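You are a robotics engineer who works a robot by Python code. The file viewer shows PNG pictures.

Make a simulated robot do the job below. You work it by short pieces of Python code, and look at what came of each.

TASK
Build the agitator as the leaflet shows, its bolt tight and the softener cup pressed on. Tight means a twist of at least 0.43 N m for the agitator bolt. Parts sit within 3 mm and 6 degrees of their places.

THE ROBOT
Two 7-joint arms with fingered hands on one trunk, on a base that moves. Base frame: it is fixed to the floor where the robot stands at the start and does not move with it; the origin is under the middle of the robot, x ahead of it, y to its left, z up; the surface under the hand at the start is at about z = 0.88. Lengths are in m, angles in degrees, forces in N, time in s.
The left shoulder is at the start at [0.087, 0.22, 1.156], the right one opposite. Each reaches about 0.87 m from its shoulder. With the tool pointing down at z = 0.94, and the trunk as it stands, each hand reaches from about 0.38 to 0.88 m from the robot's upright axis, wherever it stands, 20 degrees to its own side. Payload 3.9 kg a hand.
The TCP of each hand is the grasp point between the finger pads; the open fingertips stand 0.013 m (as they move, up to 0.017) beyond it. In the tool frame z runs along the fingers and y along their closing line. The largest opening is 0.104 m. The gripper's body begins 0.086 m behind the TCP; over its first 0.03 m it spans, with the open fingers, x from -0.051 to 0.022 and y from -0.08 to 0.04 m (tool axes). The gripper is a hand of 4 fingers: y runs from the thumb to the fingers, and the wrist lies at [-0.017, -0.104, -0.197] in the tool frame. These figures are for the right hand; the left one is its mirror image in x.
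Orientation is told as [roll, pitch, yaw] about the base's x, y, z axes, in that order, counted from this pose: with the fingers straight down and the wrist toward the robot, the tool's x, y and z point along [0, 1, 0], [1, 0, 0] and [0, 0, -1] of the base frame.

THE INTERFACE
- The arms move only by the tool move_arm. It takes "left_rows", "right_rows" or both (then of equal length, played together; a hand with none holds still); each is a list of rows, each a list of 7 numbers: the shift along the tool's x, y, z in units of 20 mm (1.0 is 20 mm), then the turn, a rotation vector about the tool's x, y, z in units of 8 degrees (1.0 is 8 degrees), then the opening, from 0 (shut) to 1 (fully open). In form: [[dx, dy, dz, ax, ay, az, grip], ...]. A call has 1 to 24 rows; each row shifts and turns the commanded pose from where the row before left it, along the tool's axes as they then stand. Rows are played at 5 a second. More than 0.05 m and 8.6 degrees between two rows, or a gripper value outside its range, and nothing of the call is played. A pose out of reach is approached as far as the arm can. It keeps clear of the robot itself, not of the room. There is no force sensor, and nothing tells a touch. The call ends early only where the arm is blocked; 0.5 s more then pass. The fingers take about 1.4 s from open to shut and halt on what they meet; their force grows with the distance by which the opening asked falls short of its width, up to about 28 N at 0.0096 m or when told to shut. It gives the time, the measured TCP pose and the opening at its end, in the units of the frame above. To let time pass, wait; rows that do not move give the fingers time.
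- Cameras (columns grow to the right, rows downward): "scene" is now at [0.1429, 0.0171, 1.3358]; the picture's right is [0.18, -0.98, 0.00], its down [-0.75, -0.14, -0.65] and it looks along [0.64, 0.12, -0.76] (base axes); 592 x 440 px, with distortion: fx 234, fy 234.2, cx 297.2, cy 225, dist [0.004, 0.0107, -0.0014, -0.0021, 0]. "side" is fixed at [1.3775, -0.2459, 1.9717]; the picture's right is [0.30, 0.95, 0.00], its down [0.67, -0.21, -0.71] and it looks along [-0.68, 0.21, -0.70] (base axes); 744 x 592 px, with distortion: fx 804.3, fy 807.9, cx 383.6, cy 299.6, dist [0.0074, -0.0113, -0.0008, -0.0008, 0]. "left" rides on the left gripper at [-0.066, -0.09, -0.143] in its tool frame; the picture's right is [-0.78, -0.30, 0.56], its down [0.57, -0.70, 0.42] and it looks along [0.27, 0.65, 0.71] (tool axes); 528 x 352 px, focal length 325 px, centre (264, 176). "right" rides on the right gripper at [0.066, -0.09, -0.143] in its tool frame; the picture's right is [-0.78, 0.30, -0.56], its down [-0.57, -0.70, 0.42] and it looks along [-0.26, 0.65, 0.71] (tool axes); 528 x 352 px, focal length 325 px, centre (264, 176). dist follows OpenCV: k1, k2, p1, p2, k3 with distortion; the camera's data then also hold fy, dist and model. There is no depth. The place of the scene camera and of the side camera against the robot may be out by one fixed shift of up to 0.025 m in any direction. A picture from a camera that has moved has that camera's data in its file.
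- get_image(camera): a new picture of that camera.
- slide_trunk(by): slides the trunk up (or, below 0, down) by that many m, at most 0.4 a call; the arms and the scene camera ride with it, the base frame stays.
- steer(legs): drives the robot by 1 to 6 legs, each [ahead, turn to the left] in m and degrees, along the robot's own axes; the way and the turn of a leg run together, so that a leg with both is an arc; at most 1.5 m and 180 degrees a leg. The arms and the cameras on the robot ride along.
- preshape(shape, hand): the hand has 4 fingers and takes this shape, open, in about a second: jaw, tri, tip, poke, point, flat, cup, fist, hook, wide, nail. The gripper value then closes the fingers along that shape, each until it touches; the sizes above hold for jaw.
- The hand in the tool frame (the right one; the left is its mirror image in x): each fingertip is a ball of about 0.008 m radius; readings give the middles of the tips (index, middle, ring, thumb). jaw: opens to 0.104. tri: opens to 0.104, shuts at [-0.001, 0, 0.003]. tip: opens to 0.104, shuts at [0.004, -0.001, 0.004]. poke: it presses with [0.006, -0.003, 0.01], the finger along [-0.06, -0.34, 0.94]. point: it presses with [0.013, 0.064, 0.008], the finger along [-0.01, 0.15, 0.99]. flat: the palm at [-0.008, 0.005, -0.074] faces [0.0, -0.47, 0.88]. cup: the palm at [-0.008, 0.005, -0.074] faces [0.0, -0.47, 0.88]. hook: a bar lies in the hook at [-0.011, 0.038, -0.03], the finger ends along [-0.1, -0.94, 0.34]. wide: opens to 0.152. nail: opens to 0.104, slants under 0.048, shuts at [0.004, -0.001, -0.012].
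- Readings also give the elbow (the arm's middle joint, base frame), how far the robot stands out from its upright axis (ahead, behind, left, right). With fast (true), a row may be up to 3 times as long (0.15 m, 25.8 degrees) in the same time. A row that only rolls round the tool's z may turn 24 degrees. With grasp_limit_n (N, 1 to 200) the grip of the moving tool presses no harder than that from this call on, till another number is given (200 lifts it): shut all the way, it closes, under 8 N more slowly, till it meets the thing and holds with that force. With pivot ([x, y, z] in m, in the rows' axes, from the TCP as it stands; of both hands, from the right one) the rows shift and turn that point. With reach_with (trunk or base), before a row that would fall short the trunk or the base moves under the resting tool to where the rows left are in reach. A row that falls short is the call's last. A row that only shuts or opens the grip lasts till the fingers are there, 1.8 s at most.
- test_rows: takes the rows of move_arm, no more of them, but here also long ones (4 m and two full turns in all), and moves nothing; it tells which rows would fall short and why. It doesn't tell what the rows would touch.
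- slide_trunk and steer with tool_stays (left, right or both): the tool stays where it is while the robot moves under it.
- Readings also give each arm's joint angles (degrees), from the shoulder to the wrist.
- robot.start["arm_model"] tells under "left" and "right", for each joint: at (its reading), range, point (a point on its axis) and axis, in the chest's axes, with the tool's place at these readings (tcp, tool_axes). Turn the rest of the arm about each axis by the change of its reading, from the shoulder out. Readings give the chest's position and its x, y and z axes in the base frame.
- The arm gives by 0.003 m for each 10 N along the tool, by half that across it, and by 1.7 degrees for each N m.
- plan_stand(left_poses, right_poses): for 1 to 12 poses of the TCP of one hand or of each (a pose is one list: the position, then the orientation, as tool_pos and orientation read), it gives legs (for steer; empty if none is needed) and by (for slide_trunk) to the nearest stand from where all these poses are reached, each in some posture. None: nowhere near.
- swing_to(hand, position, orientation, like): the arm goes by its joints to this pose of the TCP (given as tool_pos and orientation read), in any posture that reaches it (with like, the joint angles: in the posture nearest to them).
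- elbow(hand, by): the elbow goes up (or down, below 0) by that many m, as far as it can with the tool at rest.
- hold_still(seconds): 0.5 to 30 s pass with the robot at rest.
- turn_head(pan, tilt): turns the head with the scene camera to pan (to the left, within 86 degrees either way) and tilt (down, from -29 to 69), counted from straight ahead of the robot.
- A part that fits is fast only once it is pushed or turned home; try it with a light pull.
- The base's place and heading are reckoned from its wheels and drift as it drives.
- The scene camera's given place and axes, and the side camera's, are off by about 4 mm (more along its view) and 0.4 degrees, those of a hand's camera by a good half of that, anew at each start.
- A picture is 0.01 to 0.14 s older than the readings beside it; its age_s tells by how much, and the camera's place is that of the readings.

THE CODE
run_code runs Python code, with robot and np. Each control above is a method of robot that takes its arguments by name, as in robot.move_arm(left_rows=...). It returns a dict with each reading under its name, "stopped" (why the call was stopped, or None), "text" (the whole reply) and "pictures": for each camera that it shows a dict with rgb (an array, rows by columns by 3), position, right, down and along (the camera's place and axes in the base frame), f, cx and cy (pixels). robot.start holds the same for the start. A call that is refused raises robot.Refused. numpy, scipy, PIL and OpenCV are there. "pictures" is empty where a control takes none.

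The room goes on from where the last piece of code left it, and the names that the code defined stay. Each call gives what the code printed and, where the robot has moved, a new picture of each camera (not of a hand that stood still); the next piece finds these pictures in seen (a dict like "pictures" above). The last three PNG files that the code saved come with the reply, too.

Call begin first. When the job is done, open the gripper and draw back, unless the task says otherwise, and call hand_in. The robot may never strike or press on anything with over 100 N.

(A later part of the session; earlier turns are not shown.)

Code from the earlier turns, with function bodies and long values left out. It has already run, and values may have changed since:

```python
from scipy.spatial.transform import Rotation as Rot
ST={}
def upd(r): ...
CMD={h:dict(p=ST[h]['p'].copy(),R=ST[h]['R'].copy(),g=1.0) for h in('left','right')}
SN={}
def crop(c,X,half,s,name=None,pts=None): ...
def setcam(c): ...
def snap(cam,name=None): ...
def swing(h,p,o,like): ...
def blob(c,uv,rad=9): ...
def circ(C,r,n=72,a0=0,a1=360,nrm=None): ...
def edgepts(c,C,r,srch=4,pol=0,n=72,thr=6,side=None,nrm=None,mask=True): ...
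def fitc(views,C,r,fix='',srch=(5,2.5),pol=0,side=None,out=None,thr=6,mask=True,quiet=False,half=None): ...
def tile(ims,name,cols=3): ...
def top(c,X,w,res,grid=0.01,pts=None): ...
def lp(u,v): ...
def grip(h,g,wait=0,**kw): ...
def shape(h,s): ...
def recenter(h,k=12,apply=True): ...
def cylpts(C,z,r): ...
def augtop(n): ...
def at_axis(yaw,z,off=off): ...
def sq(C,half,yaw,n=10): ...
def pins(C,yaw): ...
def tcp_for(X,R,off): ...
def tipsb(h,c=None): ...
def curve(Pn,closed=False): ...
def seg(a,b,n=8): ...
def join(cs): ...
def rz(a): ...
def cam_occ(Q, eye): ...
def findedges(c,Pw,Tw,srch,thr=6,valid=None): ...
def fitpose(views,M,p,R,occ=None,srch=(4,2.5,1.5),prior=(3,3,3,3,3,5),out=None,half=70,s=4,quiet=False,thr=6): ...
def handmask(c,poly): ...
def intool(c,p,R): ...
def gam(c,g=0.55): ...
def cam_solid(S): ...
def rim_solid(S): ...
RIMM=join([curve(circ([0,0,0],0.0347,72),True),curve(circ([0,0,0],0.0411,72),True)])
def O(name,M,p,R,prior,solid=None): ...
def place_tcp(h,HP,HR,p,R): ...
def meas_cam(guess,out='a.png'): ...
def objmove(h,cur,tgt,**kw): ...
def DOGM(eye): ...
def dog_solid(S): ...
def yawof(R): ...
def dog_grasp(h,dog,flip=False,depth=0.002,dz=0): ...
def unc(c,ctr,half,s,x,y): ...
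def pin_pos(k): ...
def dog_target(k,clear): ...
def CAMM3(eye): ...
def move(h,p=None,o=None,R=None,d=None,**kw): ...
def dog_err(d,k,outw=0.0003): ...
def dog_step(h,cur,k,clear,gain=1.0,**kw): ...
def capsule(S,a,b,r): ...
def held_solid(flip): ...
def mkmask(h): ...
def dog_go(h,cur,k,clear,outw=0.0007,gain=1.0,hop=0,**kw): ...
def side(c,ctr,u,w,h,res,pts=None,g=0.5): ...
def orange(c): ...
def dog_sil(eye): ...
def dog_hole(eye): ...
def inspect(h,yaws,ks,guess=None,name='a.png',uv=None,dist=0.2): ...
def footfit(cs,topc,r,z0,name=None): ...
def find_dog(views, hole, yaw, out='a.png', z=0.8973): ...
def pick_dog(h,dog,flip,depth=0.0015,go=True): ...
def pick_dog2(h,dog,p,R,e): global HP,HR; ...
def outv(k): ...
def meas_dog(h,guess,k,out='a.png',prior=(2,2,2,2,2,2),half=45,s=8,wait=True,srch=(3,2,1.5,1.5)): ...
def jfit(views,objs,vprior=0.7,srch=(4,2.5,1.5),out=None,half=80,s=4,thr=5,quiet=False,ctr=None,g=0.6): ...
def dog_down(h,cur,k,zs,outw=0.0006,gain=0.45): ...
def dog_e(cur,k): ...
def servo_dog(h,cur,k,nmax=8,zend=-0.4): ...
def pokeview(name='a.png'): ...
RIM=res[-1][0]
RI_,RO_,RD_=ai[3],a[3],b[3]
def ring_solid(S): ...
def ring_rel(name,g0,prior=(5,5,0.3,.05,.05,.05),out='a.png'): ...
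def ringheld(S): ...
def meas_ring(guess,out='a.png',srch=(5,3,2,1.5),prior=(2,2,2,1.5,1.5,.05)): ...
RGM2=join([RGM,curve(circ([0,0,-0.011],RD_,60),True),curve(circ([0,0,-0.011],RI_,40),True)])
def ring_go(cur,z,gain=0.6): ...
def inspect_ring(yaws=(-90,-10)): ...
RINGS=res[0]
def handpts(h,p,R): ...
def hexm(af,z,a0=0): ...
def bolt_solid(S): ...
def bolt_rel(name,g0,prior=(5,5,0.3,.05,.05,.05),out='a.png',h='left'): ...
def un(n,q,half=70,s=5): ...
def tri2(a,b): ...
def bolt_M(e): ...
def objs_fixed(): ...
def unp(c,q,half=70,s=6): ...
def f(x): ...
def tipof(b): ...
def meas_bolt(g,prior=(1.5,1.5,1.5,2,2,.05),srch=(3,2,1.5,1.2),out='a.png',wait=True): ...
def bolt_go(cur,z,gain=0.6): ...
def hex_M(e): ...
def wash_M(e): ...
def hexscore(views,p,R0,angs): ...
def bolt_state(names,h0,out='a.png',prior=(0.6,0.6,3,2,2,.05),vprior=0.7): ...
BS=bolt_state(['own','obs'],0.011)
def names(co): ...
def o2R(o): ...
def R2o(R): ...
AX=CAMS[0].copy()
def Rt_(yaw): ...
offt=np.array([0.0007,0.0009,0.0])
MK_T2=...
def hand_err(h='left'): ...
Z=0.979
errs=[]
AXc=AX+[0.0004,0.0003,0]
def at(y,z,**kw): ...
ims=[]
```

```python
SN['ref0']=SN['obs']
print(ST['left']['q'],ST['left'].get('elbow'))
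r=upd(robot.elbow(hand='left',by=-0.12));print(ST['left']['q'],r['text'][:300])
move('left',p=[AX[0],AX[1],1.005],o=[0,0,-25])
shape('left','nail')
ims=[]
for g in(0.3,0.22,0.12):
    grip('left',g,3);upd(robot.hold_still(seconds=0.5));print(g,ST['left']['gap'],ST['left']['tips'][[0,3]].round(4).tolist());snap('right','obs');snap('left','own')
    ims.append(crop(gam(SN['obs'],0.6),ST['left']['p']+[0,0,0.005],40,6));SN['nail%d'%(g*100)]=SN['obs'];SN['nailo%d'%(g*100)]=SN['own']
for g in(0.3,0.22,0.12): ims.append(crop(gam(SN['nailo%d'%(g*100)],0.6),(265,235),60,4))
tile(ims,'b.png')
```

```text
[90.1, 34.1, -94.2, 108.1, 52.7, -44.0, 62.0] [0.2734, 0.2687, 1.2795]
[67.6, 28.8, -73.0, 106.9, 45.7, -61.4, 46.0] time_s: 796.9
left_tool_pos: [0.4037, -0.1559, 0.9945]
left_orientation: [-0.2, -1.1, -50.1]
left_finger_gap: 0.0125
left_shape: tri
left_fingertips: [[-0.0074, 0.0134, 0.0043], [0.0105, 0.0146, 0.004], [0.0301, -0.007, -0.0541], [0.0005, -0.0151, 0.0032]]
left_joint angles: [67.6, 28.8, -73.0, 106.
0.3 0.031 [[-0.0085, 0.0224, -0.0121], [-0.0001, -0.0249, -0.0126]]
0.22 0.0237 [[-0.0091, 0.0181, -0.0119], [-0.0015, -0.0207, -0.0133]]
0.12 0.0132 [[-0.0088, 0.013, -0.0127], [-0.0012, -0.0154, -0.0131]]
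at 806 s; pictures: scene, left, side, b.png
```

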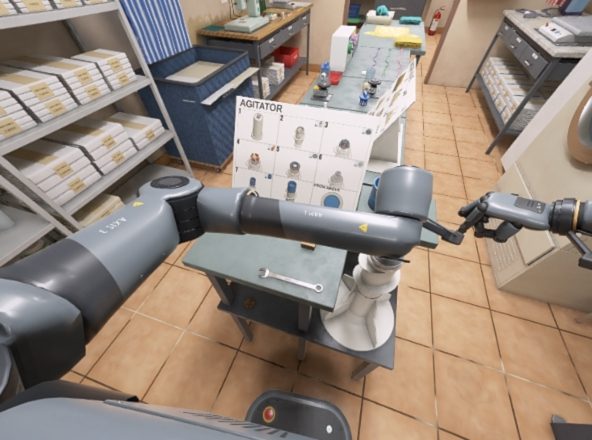

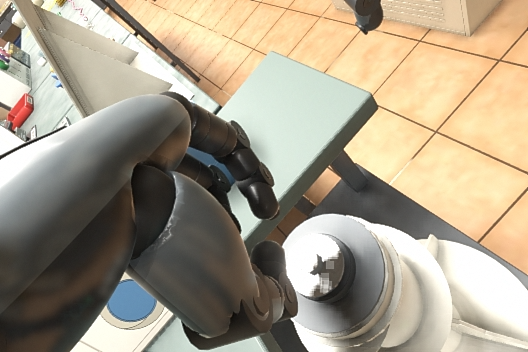

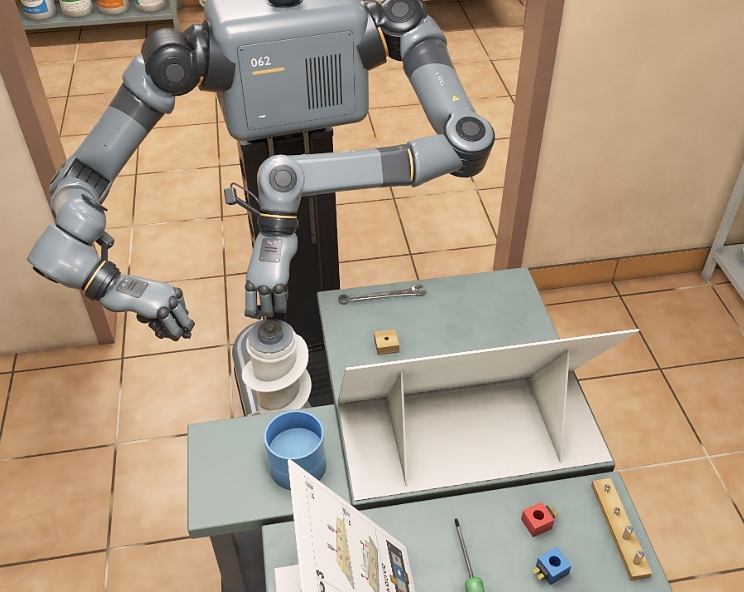

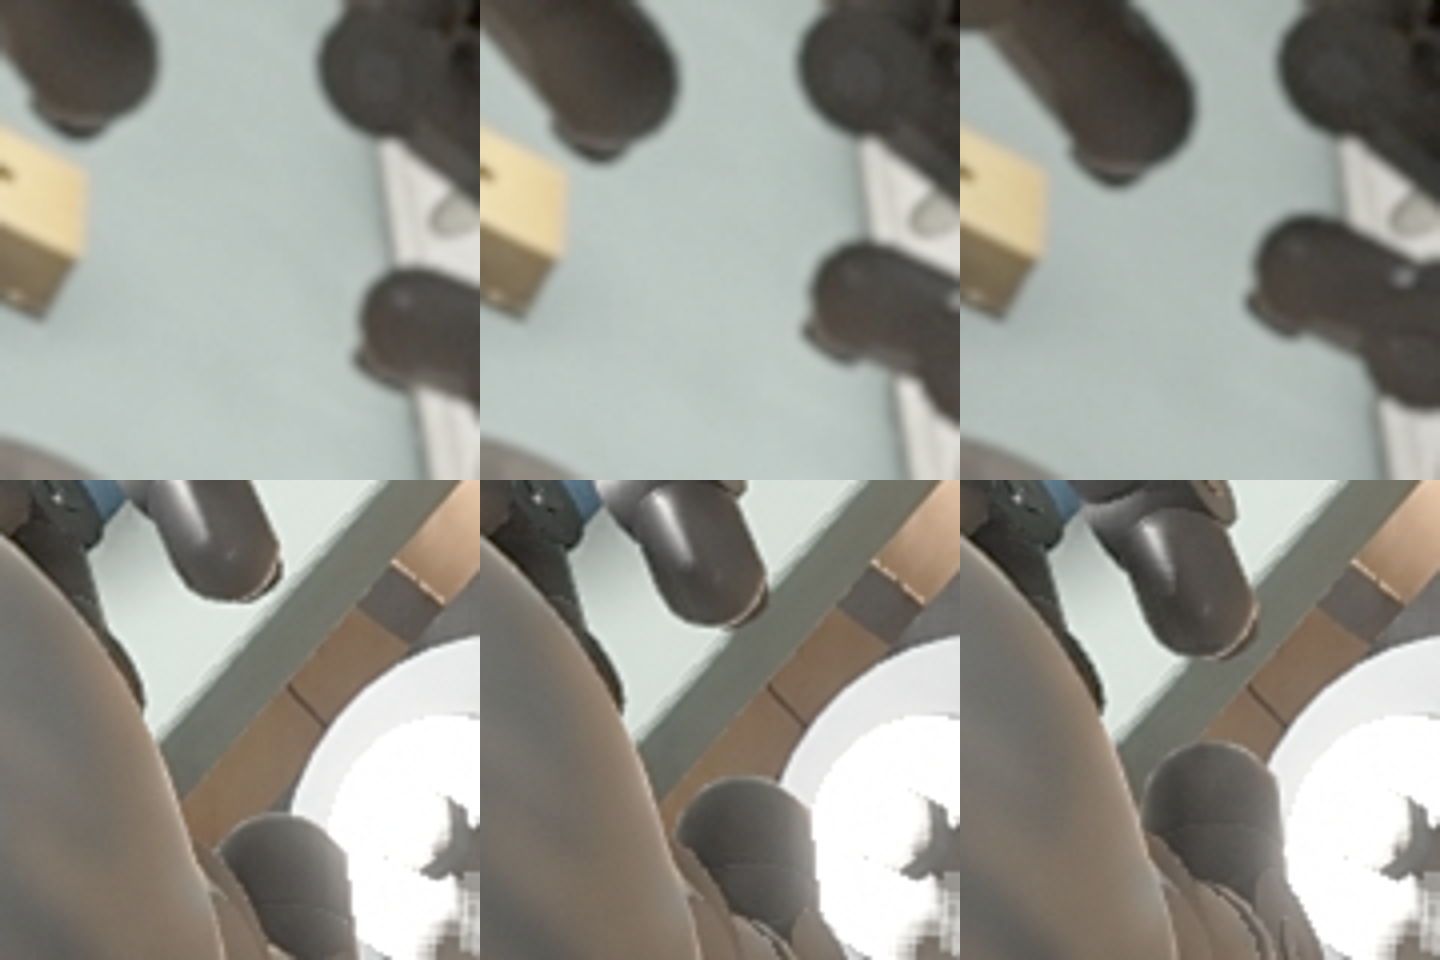

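```python
offn=np.array([-0.0048,-0.0012,0.0])
def atn(y,z,c=None,**kw):
    c=AXc if c is None else c
    R=Rt_(y);return move('left',tcp_for([c[0],c[1],z],R,offn),R=R,learn=False,**kw)
grip('left',0.23,1)
atn(-9,0.975,step=0.01)
ims=[];im2=[]
for z in(0.960,0.957,0.955,0.953):
    atn(-9,z,step=0.003);upd(robot.hold_still(seconds=0.5));print(z,((ST['left']['p']-CMD['left']['p'])*1000).round(1),ST['left']['tips'][[0,3]].round(4).tolist())
    snap('right','obs');snap('left','own');ims.append(crop(gam(SN['obs'],0.6),AX+[0,0,0.012],40,5));im2.append(crop(gam(SN['own'],0.6),(265,235),50,4))
tile(ims+im2,'b.png',cols=4)
```

```text
0.96 [-0.6  0.3 -0.4] [[-0.0083, 0.0184, -0.0123], [-0.0012, -0.0215, -0.0133]]
0.957 [ 0.8  0.6 -0.6] [[-0.0083, 0.0184, -0.0123], [-0.0012, -0.0215, -0.0133]]
0.955 [-0.5  0.7 -0.8] [[-0.0083, 0.0184, -0.0123], [-0.0012, -0.0215, -0.0133]]
0.953 [-0.1 -0.8  0.6] [[-0.0083, 0.0184, -0.0123], [-0.0012, -0.0215, -0.0133]]
at 813 s; pictures: scene, left, side, b.png
```

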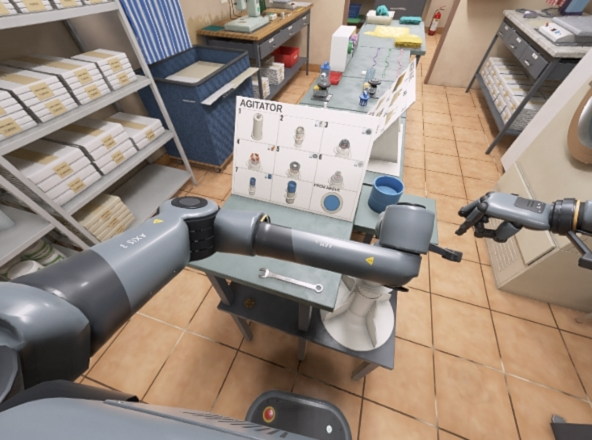

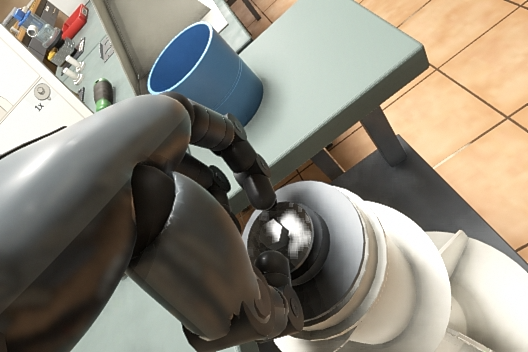

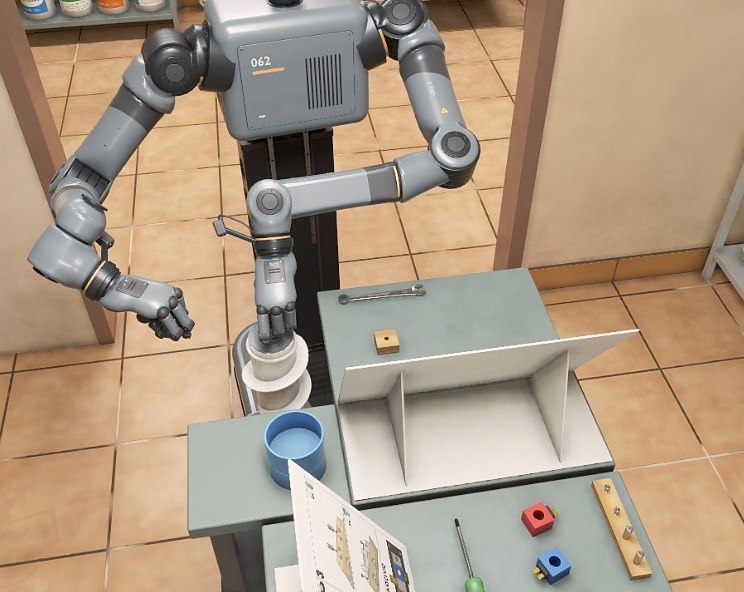

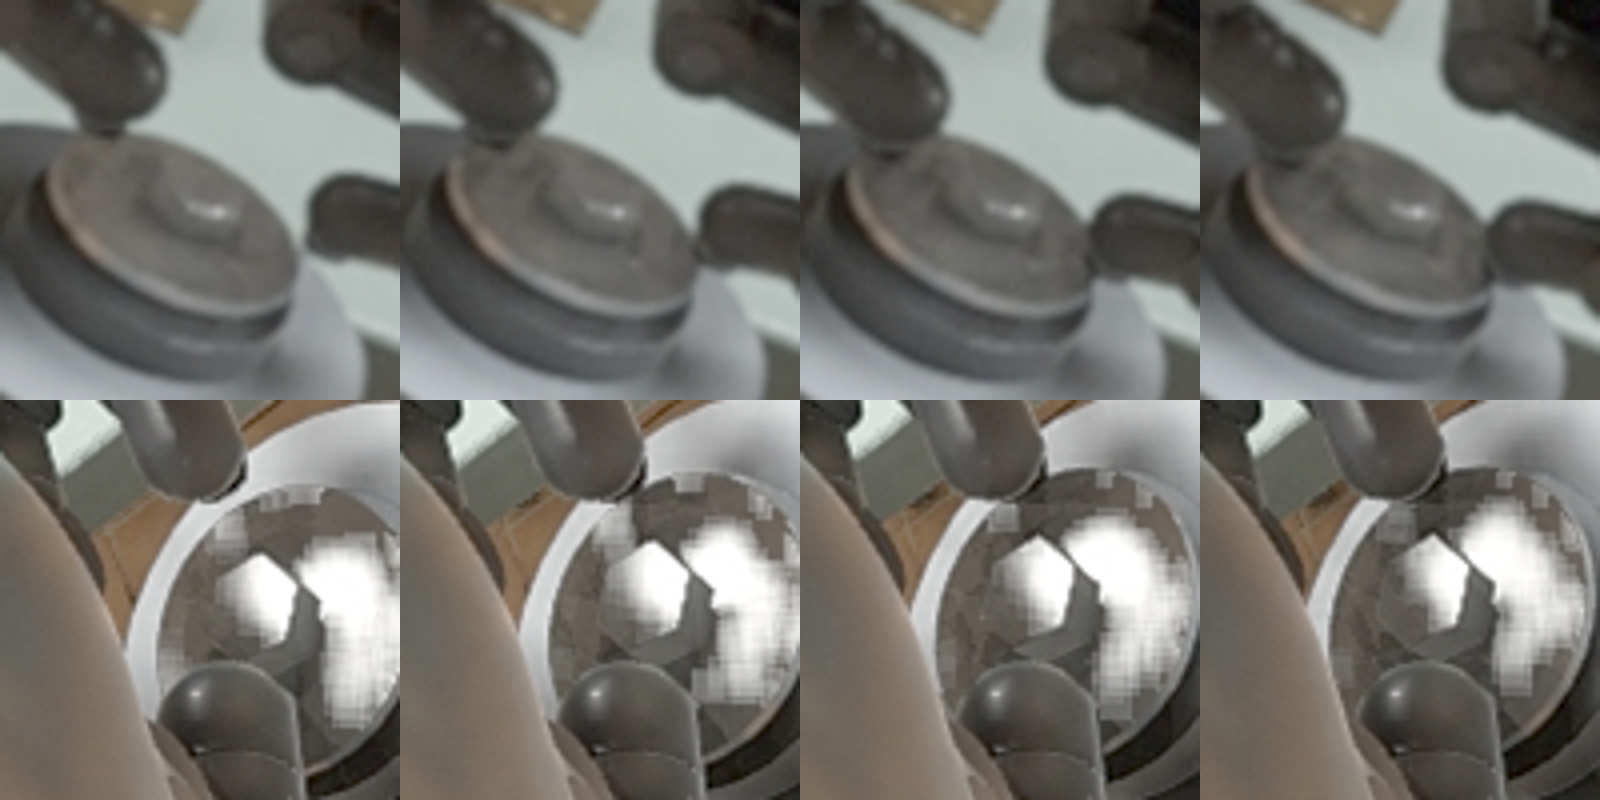

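```python
grip('left',0.03,3,grasp_limit_n=6);upd(robot.hold_still(seconds=0.5));print(ST['left']['gap'],((ST['left']['p']-CMD['left']['p'])*1000).round(1),ST['left']['tips'][[0,3]].round(4).tolist())
snap('right','obs');snap('left','own')
tile([crop(gam(SN['obs'],0.6),AX+[0,0,0.012],40,8),crop(gam(SN['own'],0.6),(265,235),40,8)],'b.png')
```

```text
0.0084 [ 0.4 -0.9  1. ] [[-0.0076, 0.0096, -0.0112], [-0.0005, -0.0132, -0.0145]]
at 816 s; pictures: scene, left, side, b.png
```

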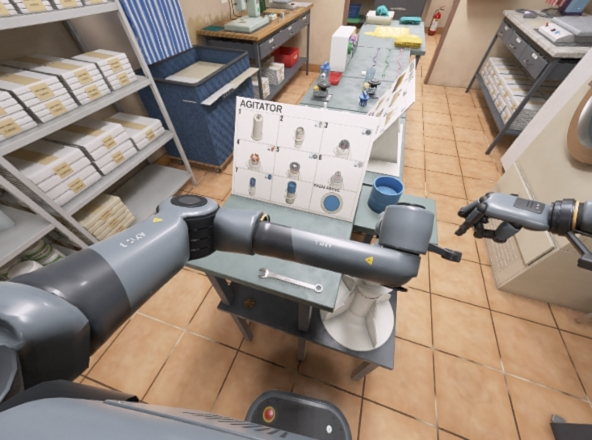

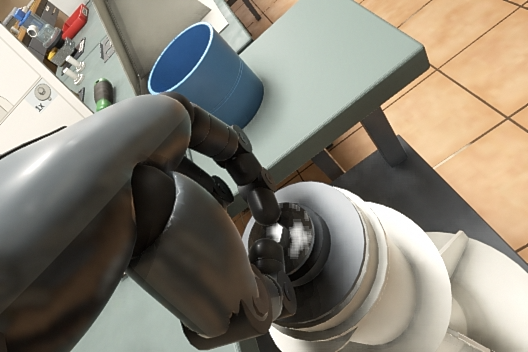

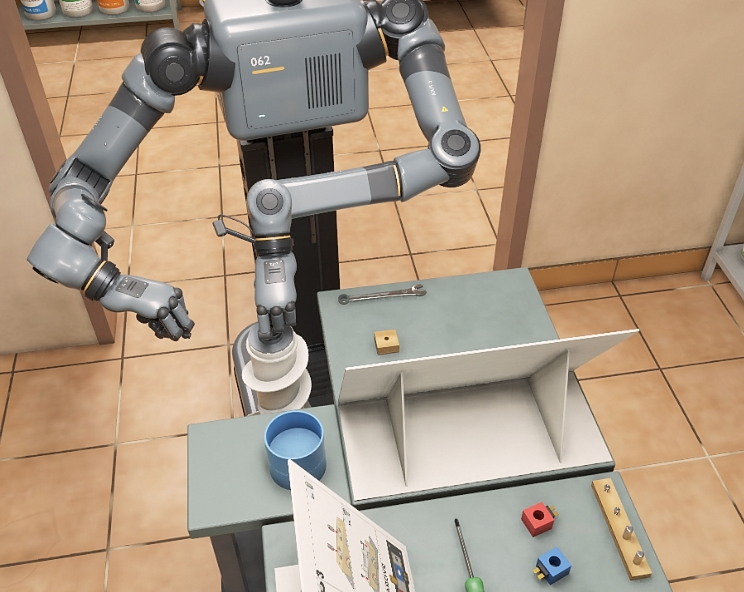

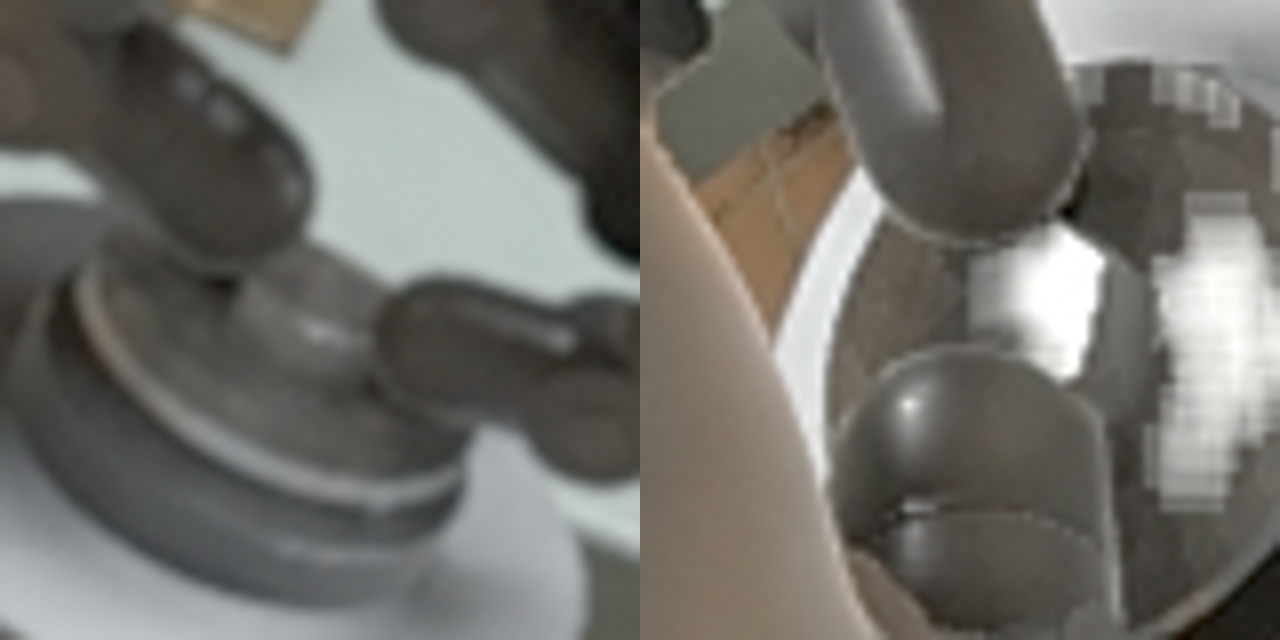

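```python
ims=[crop(gam(SN['own'],0.6),(270,235),35,6)]
for y,z in((-49,0.9526),(-89,0.9523),(-129,0.952)):
    atn(y,z,ang=5);print(y,((ST['left']['p']-CMD['left']['p'])*1000).round(1),(R2o(ST['left']['R'])-R2o(CMD['left']['R'])).round(1),ST['left']['gap'],ST['left']['q'])
    snap('left','own');ims.append(crop(gam(SN['own'],0.6),(270,235),35,6))
tile(ims,'b.png',cols=4)
grip('left',0.23,1);atn(-129,0.964,step=0.004);atn(-70,0.985)
upd(robot.hold_still(seconds=0.5));snap('right','obs');
MK_N=[[0,145],[160,85],[200,95],[250,135],[275,190],[272,212],[255,214],[236,200],[232,215],[250,252],[275,245],[292,262],[303,320],[200,352],[0,352]]
handmask(snap('left','own'),MK_N)
BS1=bolt_state(['own','obs'],0.008)
```

```text
-49 [ 1.6  0.2 -0.4] [ 0.2 -0.1  0.1] 0.0086 [66.7, 28.0, -78.4, 103.4, 41.5, -56.5, 49.2]
-89 [-0.3 -0.3  2.3] [ 0.  -0.2 -0.2] 0.0095 [74.2, 28.0, -76.4, 92.6, 87.0, -46.7, -14.3]
-129 [-1.6 -0.1  2.3] [-0.2  0.   0. ] 0.0096 [76.5, 12.3, -66.8, 64.4, 109.7, -74.6, -69.6]
washer top - boss top mm [-0.2  0.3  7.4] tilt [-0.5 -2.3] hex 23.0 contrast 1.09
at 827 s; pictures: scene, left, side, b.png, a.png
```

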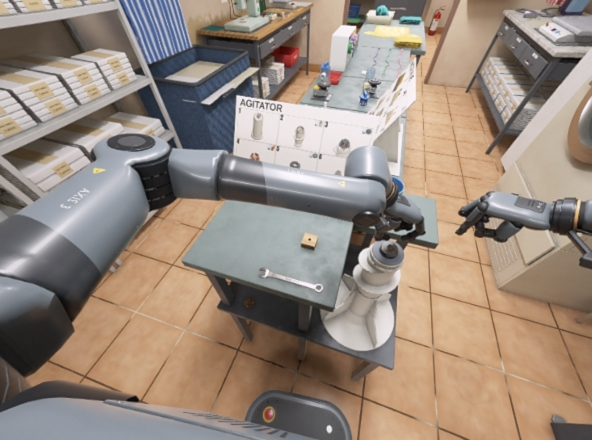

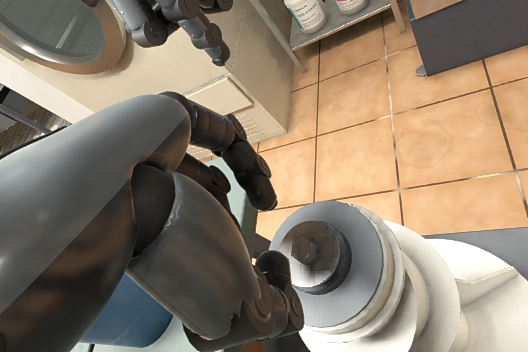

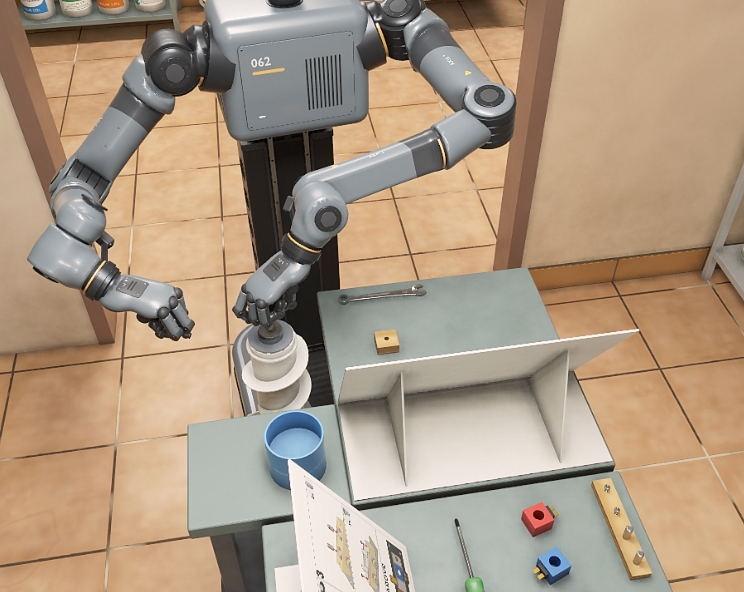

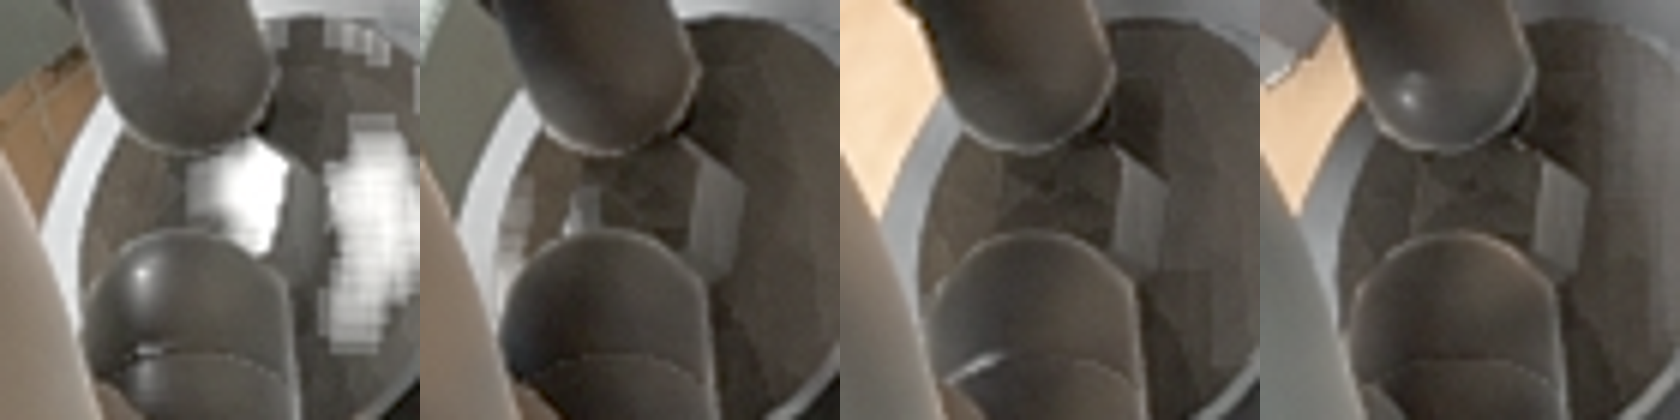

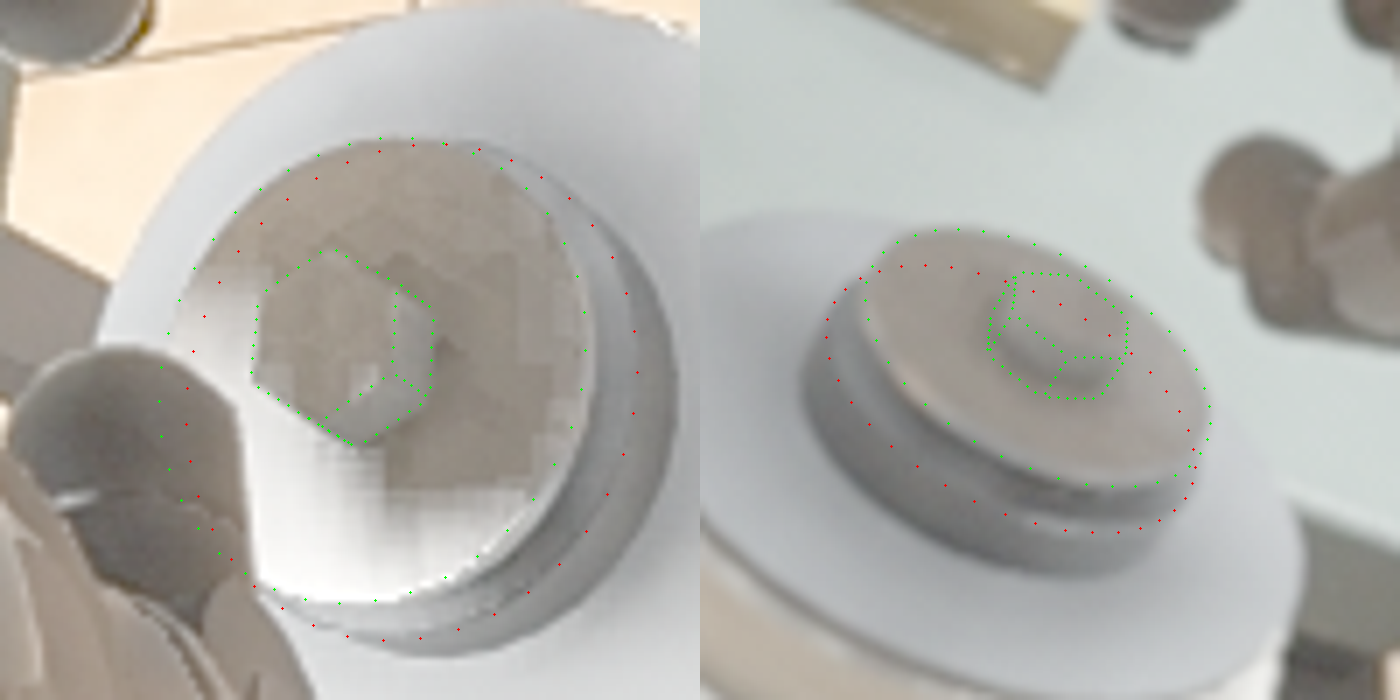

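```python
def far_M(e):
    a=np.arctan2(e[1],e[0]);an=a+np.pi+np.linspace(-1.45,1.45,40);P1=np.c_[0.02*np.cos(an),0.02*np.sin(an),0*an]
    return curve(P1)
def ringobs_M(e):
    a=np.arctan2(e[1],e[0]);an=a+np.linspace(-1.5,1.5,40);an2=a+np.pi+np.r_[np.linspace(0.9,1.6,10)];an3=a+np.pi-np.linspace(0.9,1.6,10)
    cc=lambda an,r,z:curve(np.c_[r*np.cos(an),r*np.sin(an),0*an+z])
    return join([cc(an,RO_,-0.0081),cc(an2,RD_,-0.0081),cc(an3,RD_,-0.0081),cc(an,RD_,-0.0081)])
def height_obs(c,h0):
    rs=jfit([c],[O('w',far_M,AX+[0,0,h0],np.eye(3),[.3,.3,3,.01,.01,.01]),O('ring',ringobs_M,RINGS[0],np.eye(3),[.01]*6)],srch=(2.5,1.5,1.2),quiet=True,g=0.6,vprior=0.5)
    return round((rs[0][0][2]-AX[2])*1000,2)
print(height_obs(SN['ref0'],0.0084),height_obs(SN['obs'],0.0076))
HB=[0.0077]
def stroke(y0=-9,y1=-129,lim=6):
    zc=0.9535+HB[0]-0.0084
    atn(y0,zc+0.012,ang=8)
    atn(y0,zc+0.003,step=0.005);atn(y0,zc-0.0005,step=0.002)
    grip('left',0.03,2,grasp_limit_n=lim);g0=ST['left']['gap']
    snap('left','own');ims=[crop(gam(SN['own'],0.6),(270,235),35,4)]
    atn((y0+y1)/2,zc-0.001,ang=6);snap('left','own');ims.append(crop(gam(SN['own'],0.6),(270,235),35,4));g1=ST['left']['gap']
    atn(y1,zc-0.0013,ang=6);snap('left','own');ims.append(crop(gam(SN['own'],0.6),(270,235),35,4))
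    e=((ST['left']['p']-CMD['left']['p'])*1000).round(1);eo=(R2o(ST['left']['R'])-R2o(CMD['left']['R'])).round(1);g2=ST['left']['gap']
    grip('left',0.23,1);atn(y1,zc+0.012,step=0.005);atn(-70,zc+0.025,ang=8)
    robot.hold_still(seconds=0.5);c=snap('right','obs');h=height_obs(c,HB[0]-0.0005);HB[0]=h/1000
    ims.append(crop(gam(c,0.6),AX+[0,0,0.008],35,4))
    print('height',h,'gaps',g0,g1,g2,'err',e,eo,'elbow',ST['left']['elbow'],'q',ST['left']['q'])
    if ST['left']['elbow'][2]>1.24: upd(robot.elbow(hand='left',by=float(1.17-ST['left']['elbow'][2])))
    return ims
print(ST['left'].keys())
ims=[]
for i in range(3): ims+=stroke()
tile(ims,'b.png',cols=4)
```

```text
8.62 8.16
dict_keys(['p', 'R', 'gap', 'tips', 'q', 'elbow'])
height 7.85 gaps 0.008 0.008 0.0084 err [-1.1  0.3  0.2] [-0.1 -0.5 -0.1] elbow [0.2745, 0.2756, 1.2503] q [84.0, 33.3, -88.3, 101.8, 70.7, -38.1, 24.3]
height 7.62 gaps 0.0083 0.0082 0.0083 err [-1.4 -1.1  0.4] [-0.1 -0.3 -0.4] elbow [0.2653, 0.2801, 1.1985] q [73.3, 31.1, -76.7, 101.3, 66.1, -48.1, 19.0]
height 7.17 gaps 0.0075 0.0076 0.0076 err [-2.7 -1.4 -0.2] [-0.1 -0.5 -0.3] elbow [0.2705, 0.2794, 1.2284] q [79.5, 32.7, -83.8, 101.8, 68.5, -42.0, 22.1]
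at 875 s; pictures: scene, left, side, b.png
```

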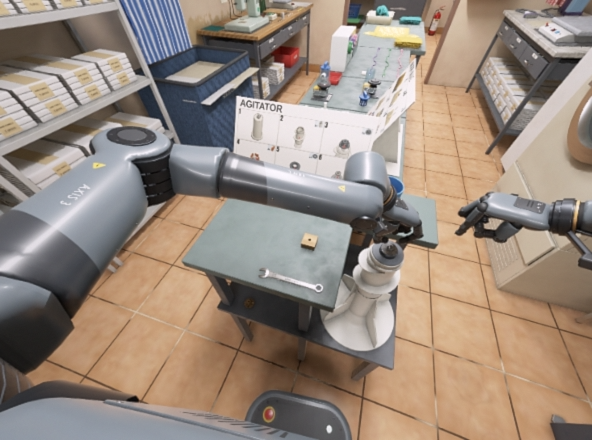

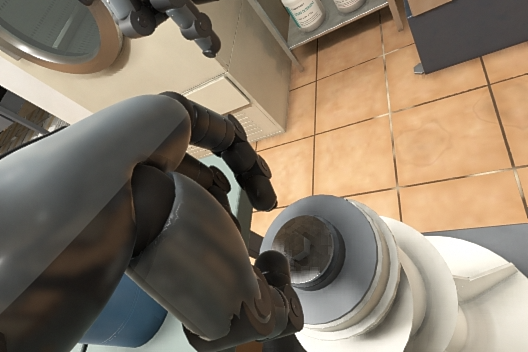

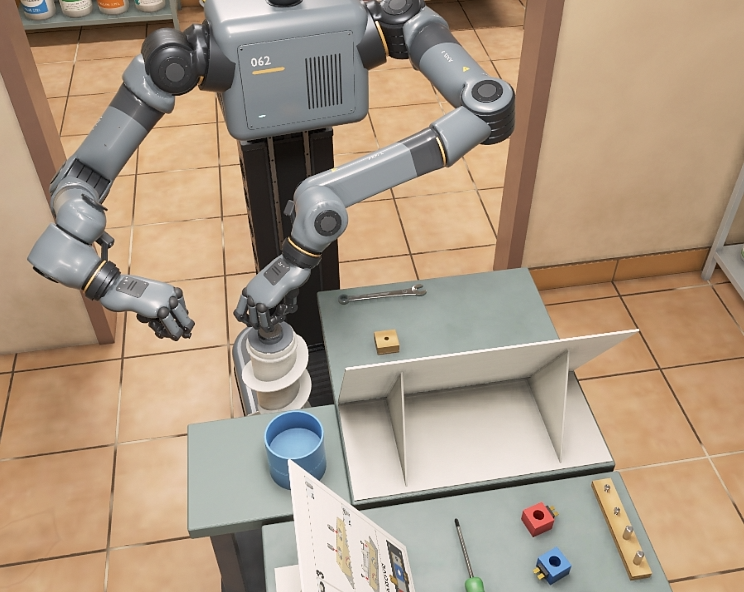

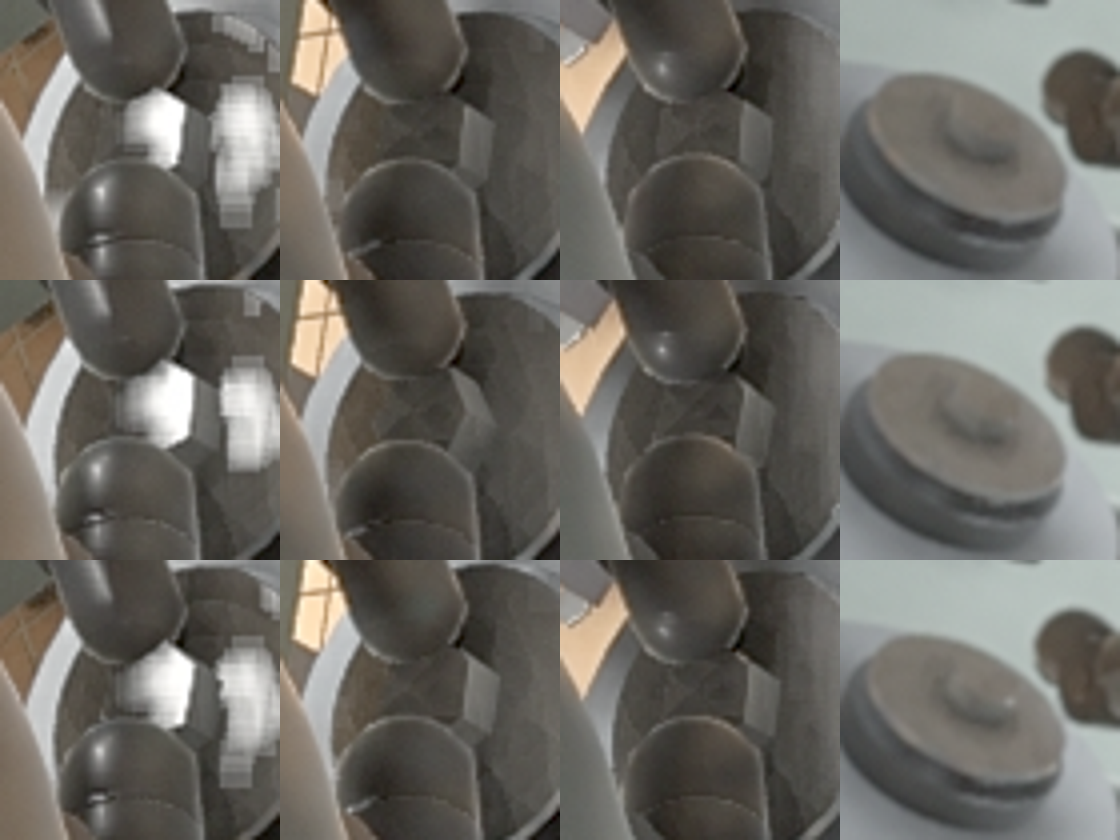

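```python
ims=[]
for i in range(6):
    ims+=stroke()
    if HB[0]<0.0036: break
tile(ims,'b.png',cols=4)
```

```text
height 7.13 gaps 0.0115 0.0096 0.0094 err [-1.7 -0.3 -0.3] [ 0.2 -0.2 -0.4] elbow [0.2751, 0.27, 1.2684] q [88.0, 33.5, -91.8, 102.2, 72.5, -35.3, 25.8]
height 6.63 gaps 0.0073 0.0072 0.009 err [-0.1 -1.3  0.9] [ 0.1  0.2 -0.5] elbow [0.2655, 0.2799, 1.1993] q [73.1, 31.2, -76.9, 101.6, 65.6, -47.7, 18.9]
height 6.16 gaps 0.0094 0.0083 0.0083 err [-1.4 -1.6 -0.1] [ 0.2 -0.4 -0.5] elbow [0.271, 0.2782, 1.2277] q [80.2, 32.8, -83.5, 101.8, 69.5, -42.4, 21.7]
height 6.1 gaps 0.011 0.0101 0.0095 err [-0.1  0.3 -2.4] [ 0.1  0.  -0.7] elbow [0.2751, 0.2726, 1.2637] q [87.0, 33.5, -91.4, 102.3, 71.3, -35.6, 25.5]
left p [ 0.4065 -0.1507  0.9501] o [-0.  -1.3 -9.5] gap 0.0245 q [60.9, 16.2, -75.1, 100.2, 23.8, -86.6, 84.0] elb [0.2427, 0.2295, 1.1134] t 939.4
   err mm [ 0.7  2.  -4.1] deg [-0.  -0.3 -0.5]
height 5.72 gaps 0.0113 0.009 0.0084 err [-1.5 -0.7 -1. ] [ 0.2  0.  -0.7] elbow [0.2666, 0.2794, 1.1959] q [73.9, 31.6, -77.3, 101.8, 66.3, -47.6, 18.9]
height 5.28 gaps 0.0124 0.0096 0.0095 err [-1.7 -0.8 -1.6] [ 0.6  0.  -0.6] elbow [0.2692, 0.2746, 1.2318] q [80.3, 32.8, -84.4, 102.0, 68.5, -41.7, 22.2]
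at 966 s; pictures: scene, left, side, b.png
```

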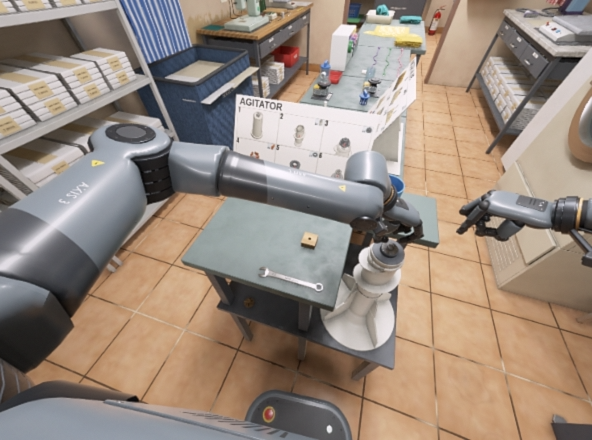

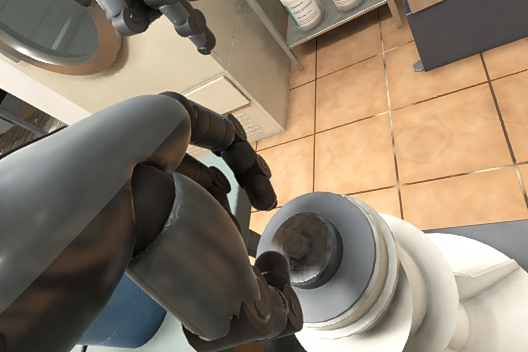

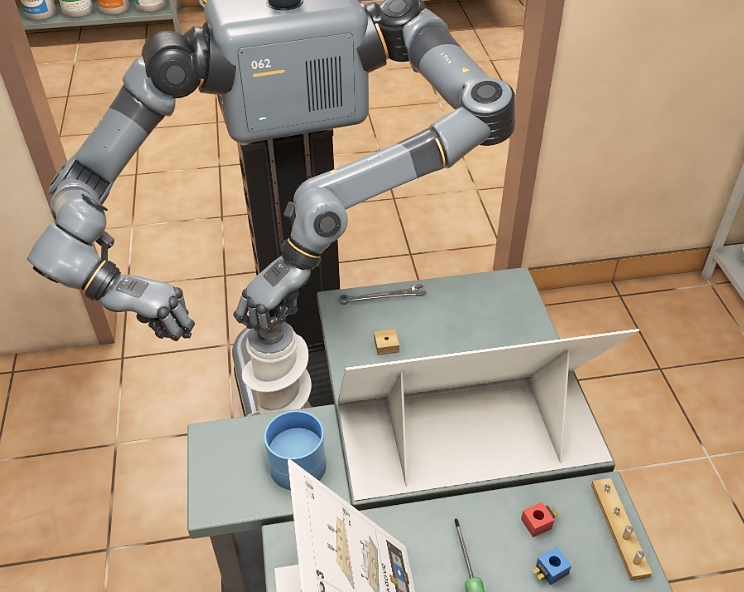

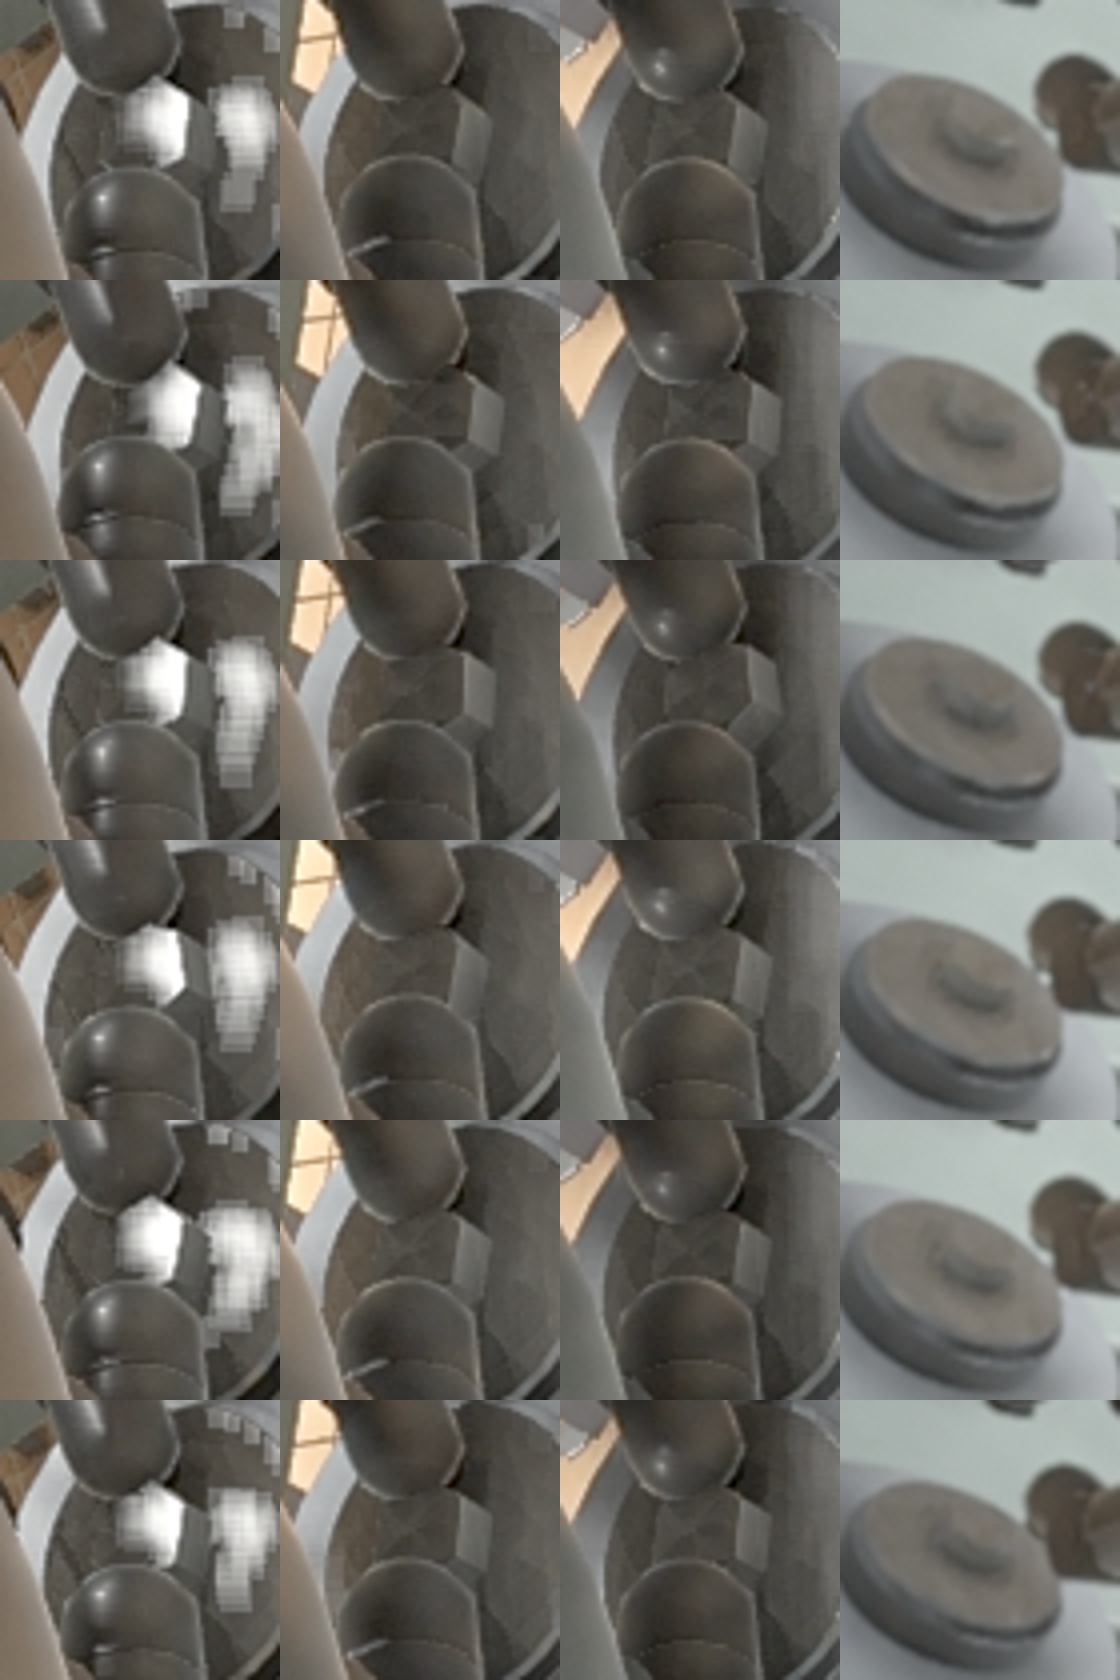

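```python
def relearn(h,k=0.6):
    c=CMD[h];c['p']=c['p']+k*(ST[h]['p']-c['p']);ea=Rot.from_matrix(ST[h]['R']@c['R'].T).as_rotvec();c['R']=Rot.from_rotvec(k*ea).as_matrix()@c['R']
def stroke(y0=-9,y1=-129,lim=6):
    zc=0.9535+HB[0]-0.0084
    relearn('left',0.5)
    atn(y0,zc+0.012,ang=8);upd(robot.hold_still(seconds=0.5));relearn('left',0.5)
    atn(y0,zc+0.003,step=0.005);atn(y0,zc-0.0005,step=0.002)
    grip('left',0.03,2,grasp_limit_n=lim);g0=ST['left']['gap']
    snap('left','own');ims=[crop(gam(SN['own'],0.6),(270,235),35,4)]
    atn((y0+y1)/2,zc-0.0008,ang=6);snap('left','own');ims.append(crop(gam(SN['own'],0.6),(270,235),35,4));g1=ST['left']['gap']
    atn(y1,zc-0.001,ang=6);snap('left','own');ims.append(crop(gam(SN['own'],0.6),(270,235),35,4))
    e=((ST['left']['p']-CMD['left']['p'])*1000).round(1);eo=(R2o(ST['left']['R'])-R2o(CMD['left']['R'])).round(1);g2=ST['left']['gap']
    grip('left',0.23,1);atn(y1,zc+0.012,step=0.005);atn(-70,zc+0.025,ang=8)
    if ST['left']['elbow'][2]>1.24: upd(robot.elbow(hand='left',by=float(1.17-ST['left']['elbow'][2])))
    upd(robot.hold_still(seconds=0.5));c=snap('right','obs');h=height_obs(c,HB[0]-0.0004);HB[0]=h/1000
    ims.append(crop(gam(c,0.6),AX+[0,0,0.008],35,4))
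    print('height',h,'gaps',g0,g1,g2,'err',e,eo,'free err',((ST['left']['p']-CMD['left']['p'])*1000).round(1))
    return ims
ims=[]
for i in range(5):
    ims+=stroke()
    if HB[0]<0.0034: break
tile(ims,'b.png',cols=4)
```

```text
height 4.93 gaps 0.0131 0.0095 0.0095 err [-1.  -1.6  1.1] [ 0.2 -0.3 -0.3] free err [ 1.2  1.5 -0.6]
height 4.64 gaps 0.0087 0.0087 0.0086 err [-2.  -1.6  1.6] [-0.1 -0.1  0.2] free err [ 1.  -0.3 -0.1]
height 4.39 gaps 0.0086 0.0087 0.0087 err [-2.  -0.8  2.3] [-0.2  0.1  0.2] free err [-0.1  0.6  0.4]
height 4.13 gaps 0.0097 0.0091 0.0099 err [-0.7 -0.9  1.7] [-0.3 -0.2  0.1] free err [-0.   0.9  0.6]
height 3.97 gaps 0.01 0.0098 0.0091 err [ 0.2 -3.   3.1] [ 0.1 -0.1  0. ] free err [ 0.1 -2.   1.5]
at 1046 s; pictures: scene, side, b.png
```

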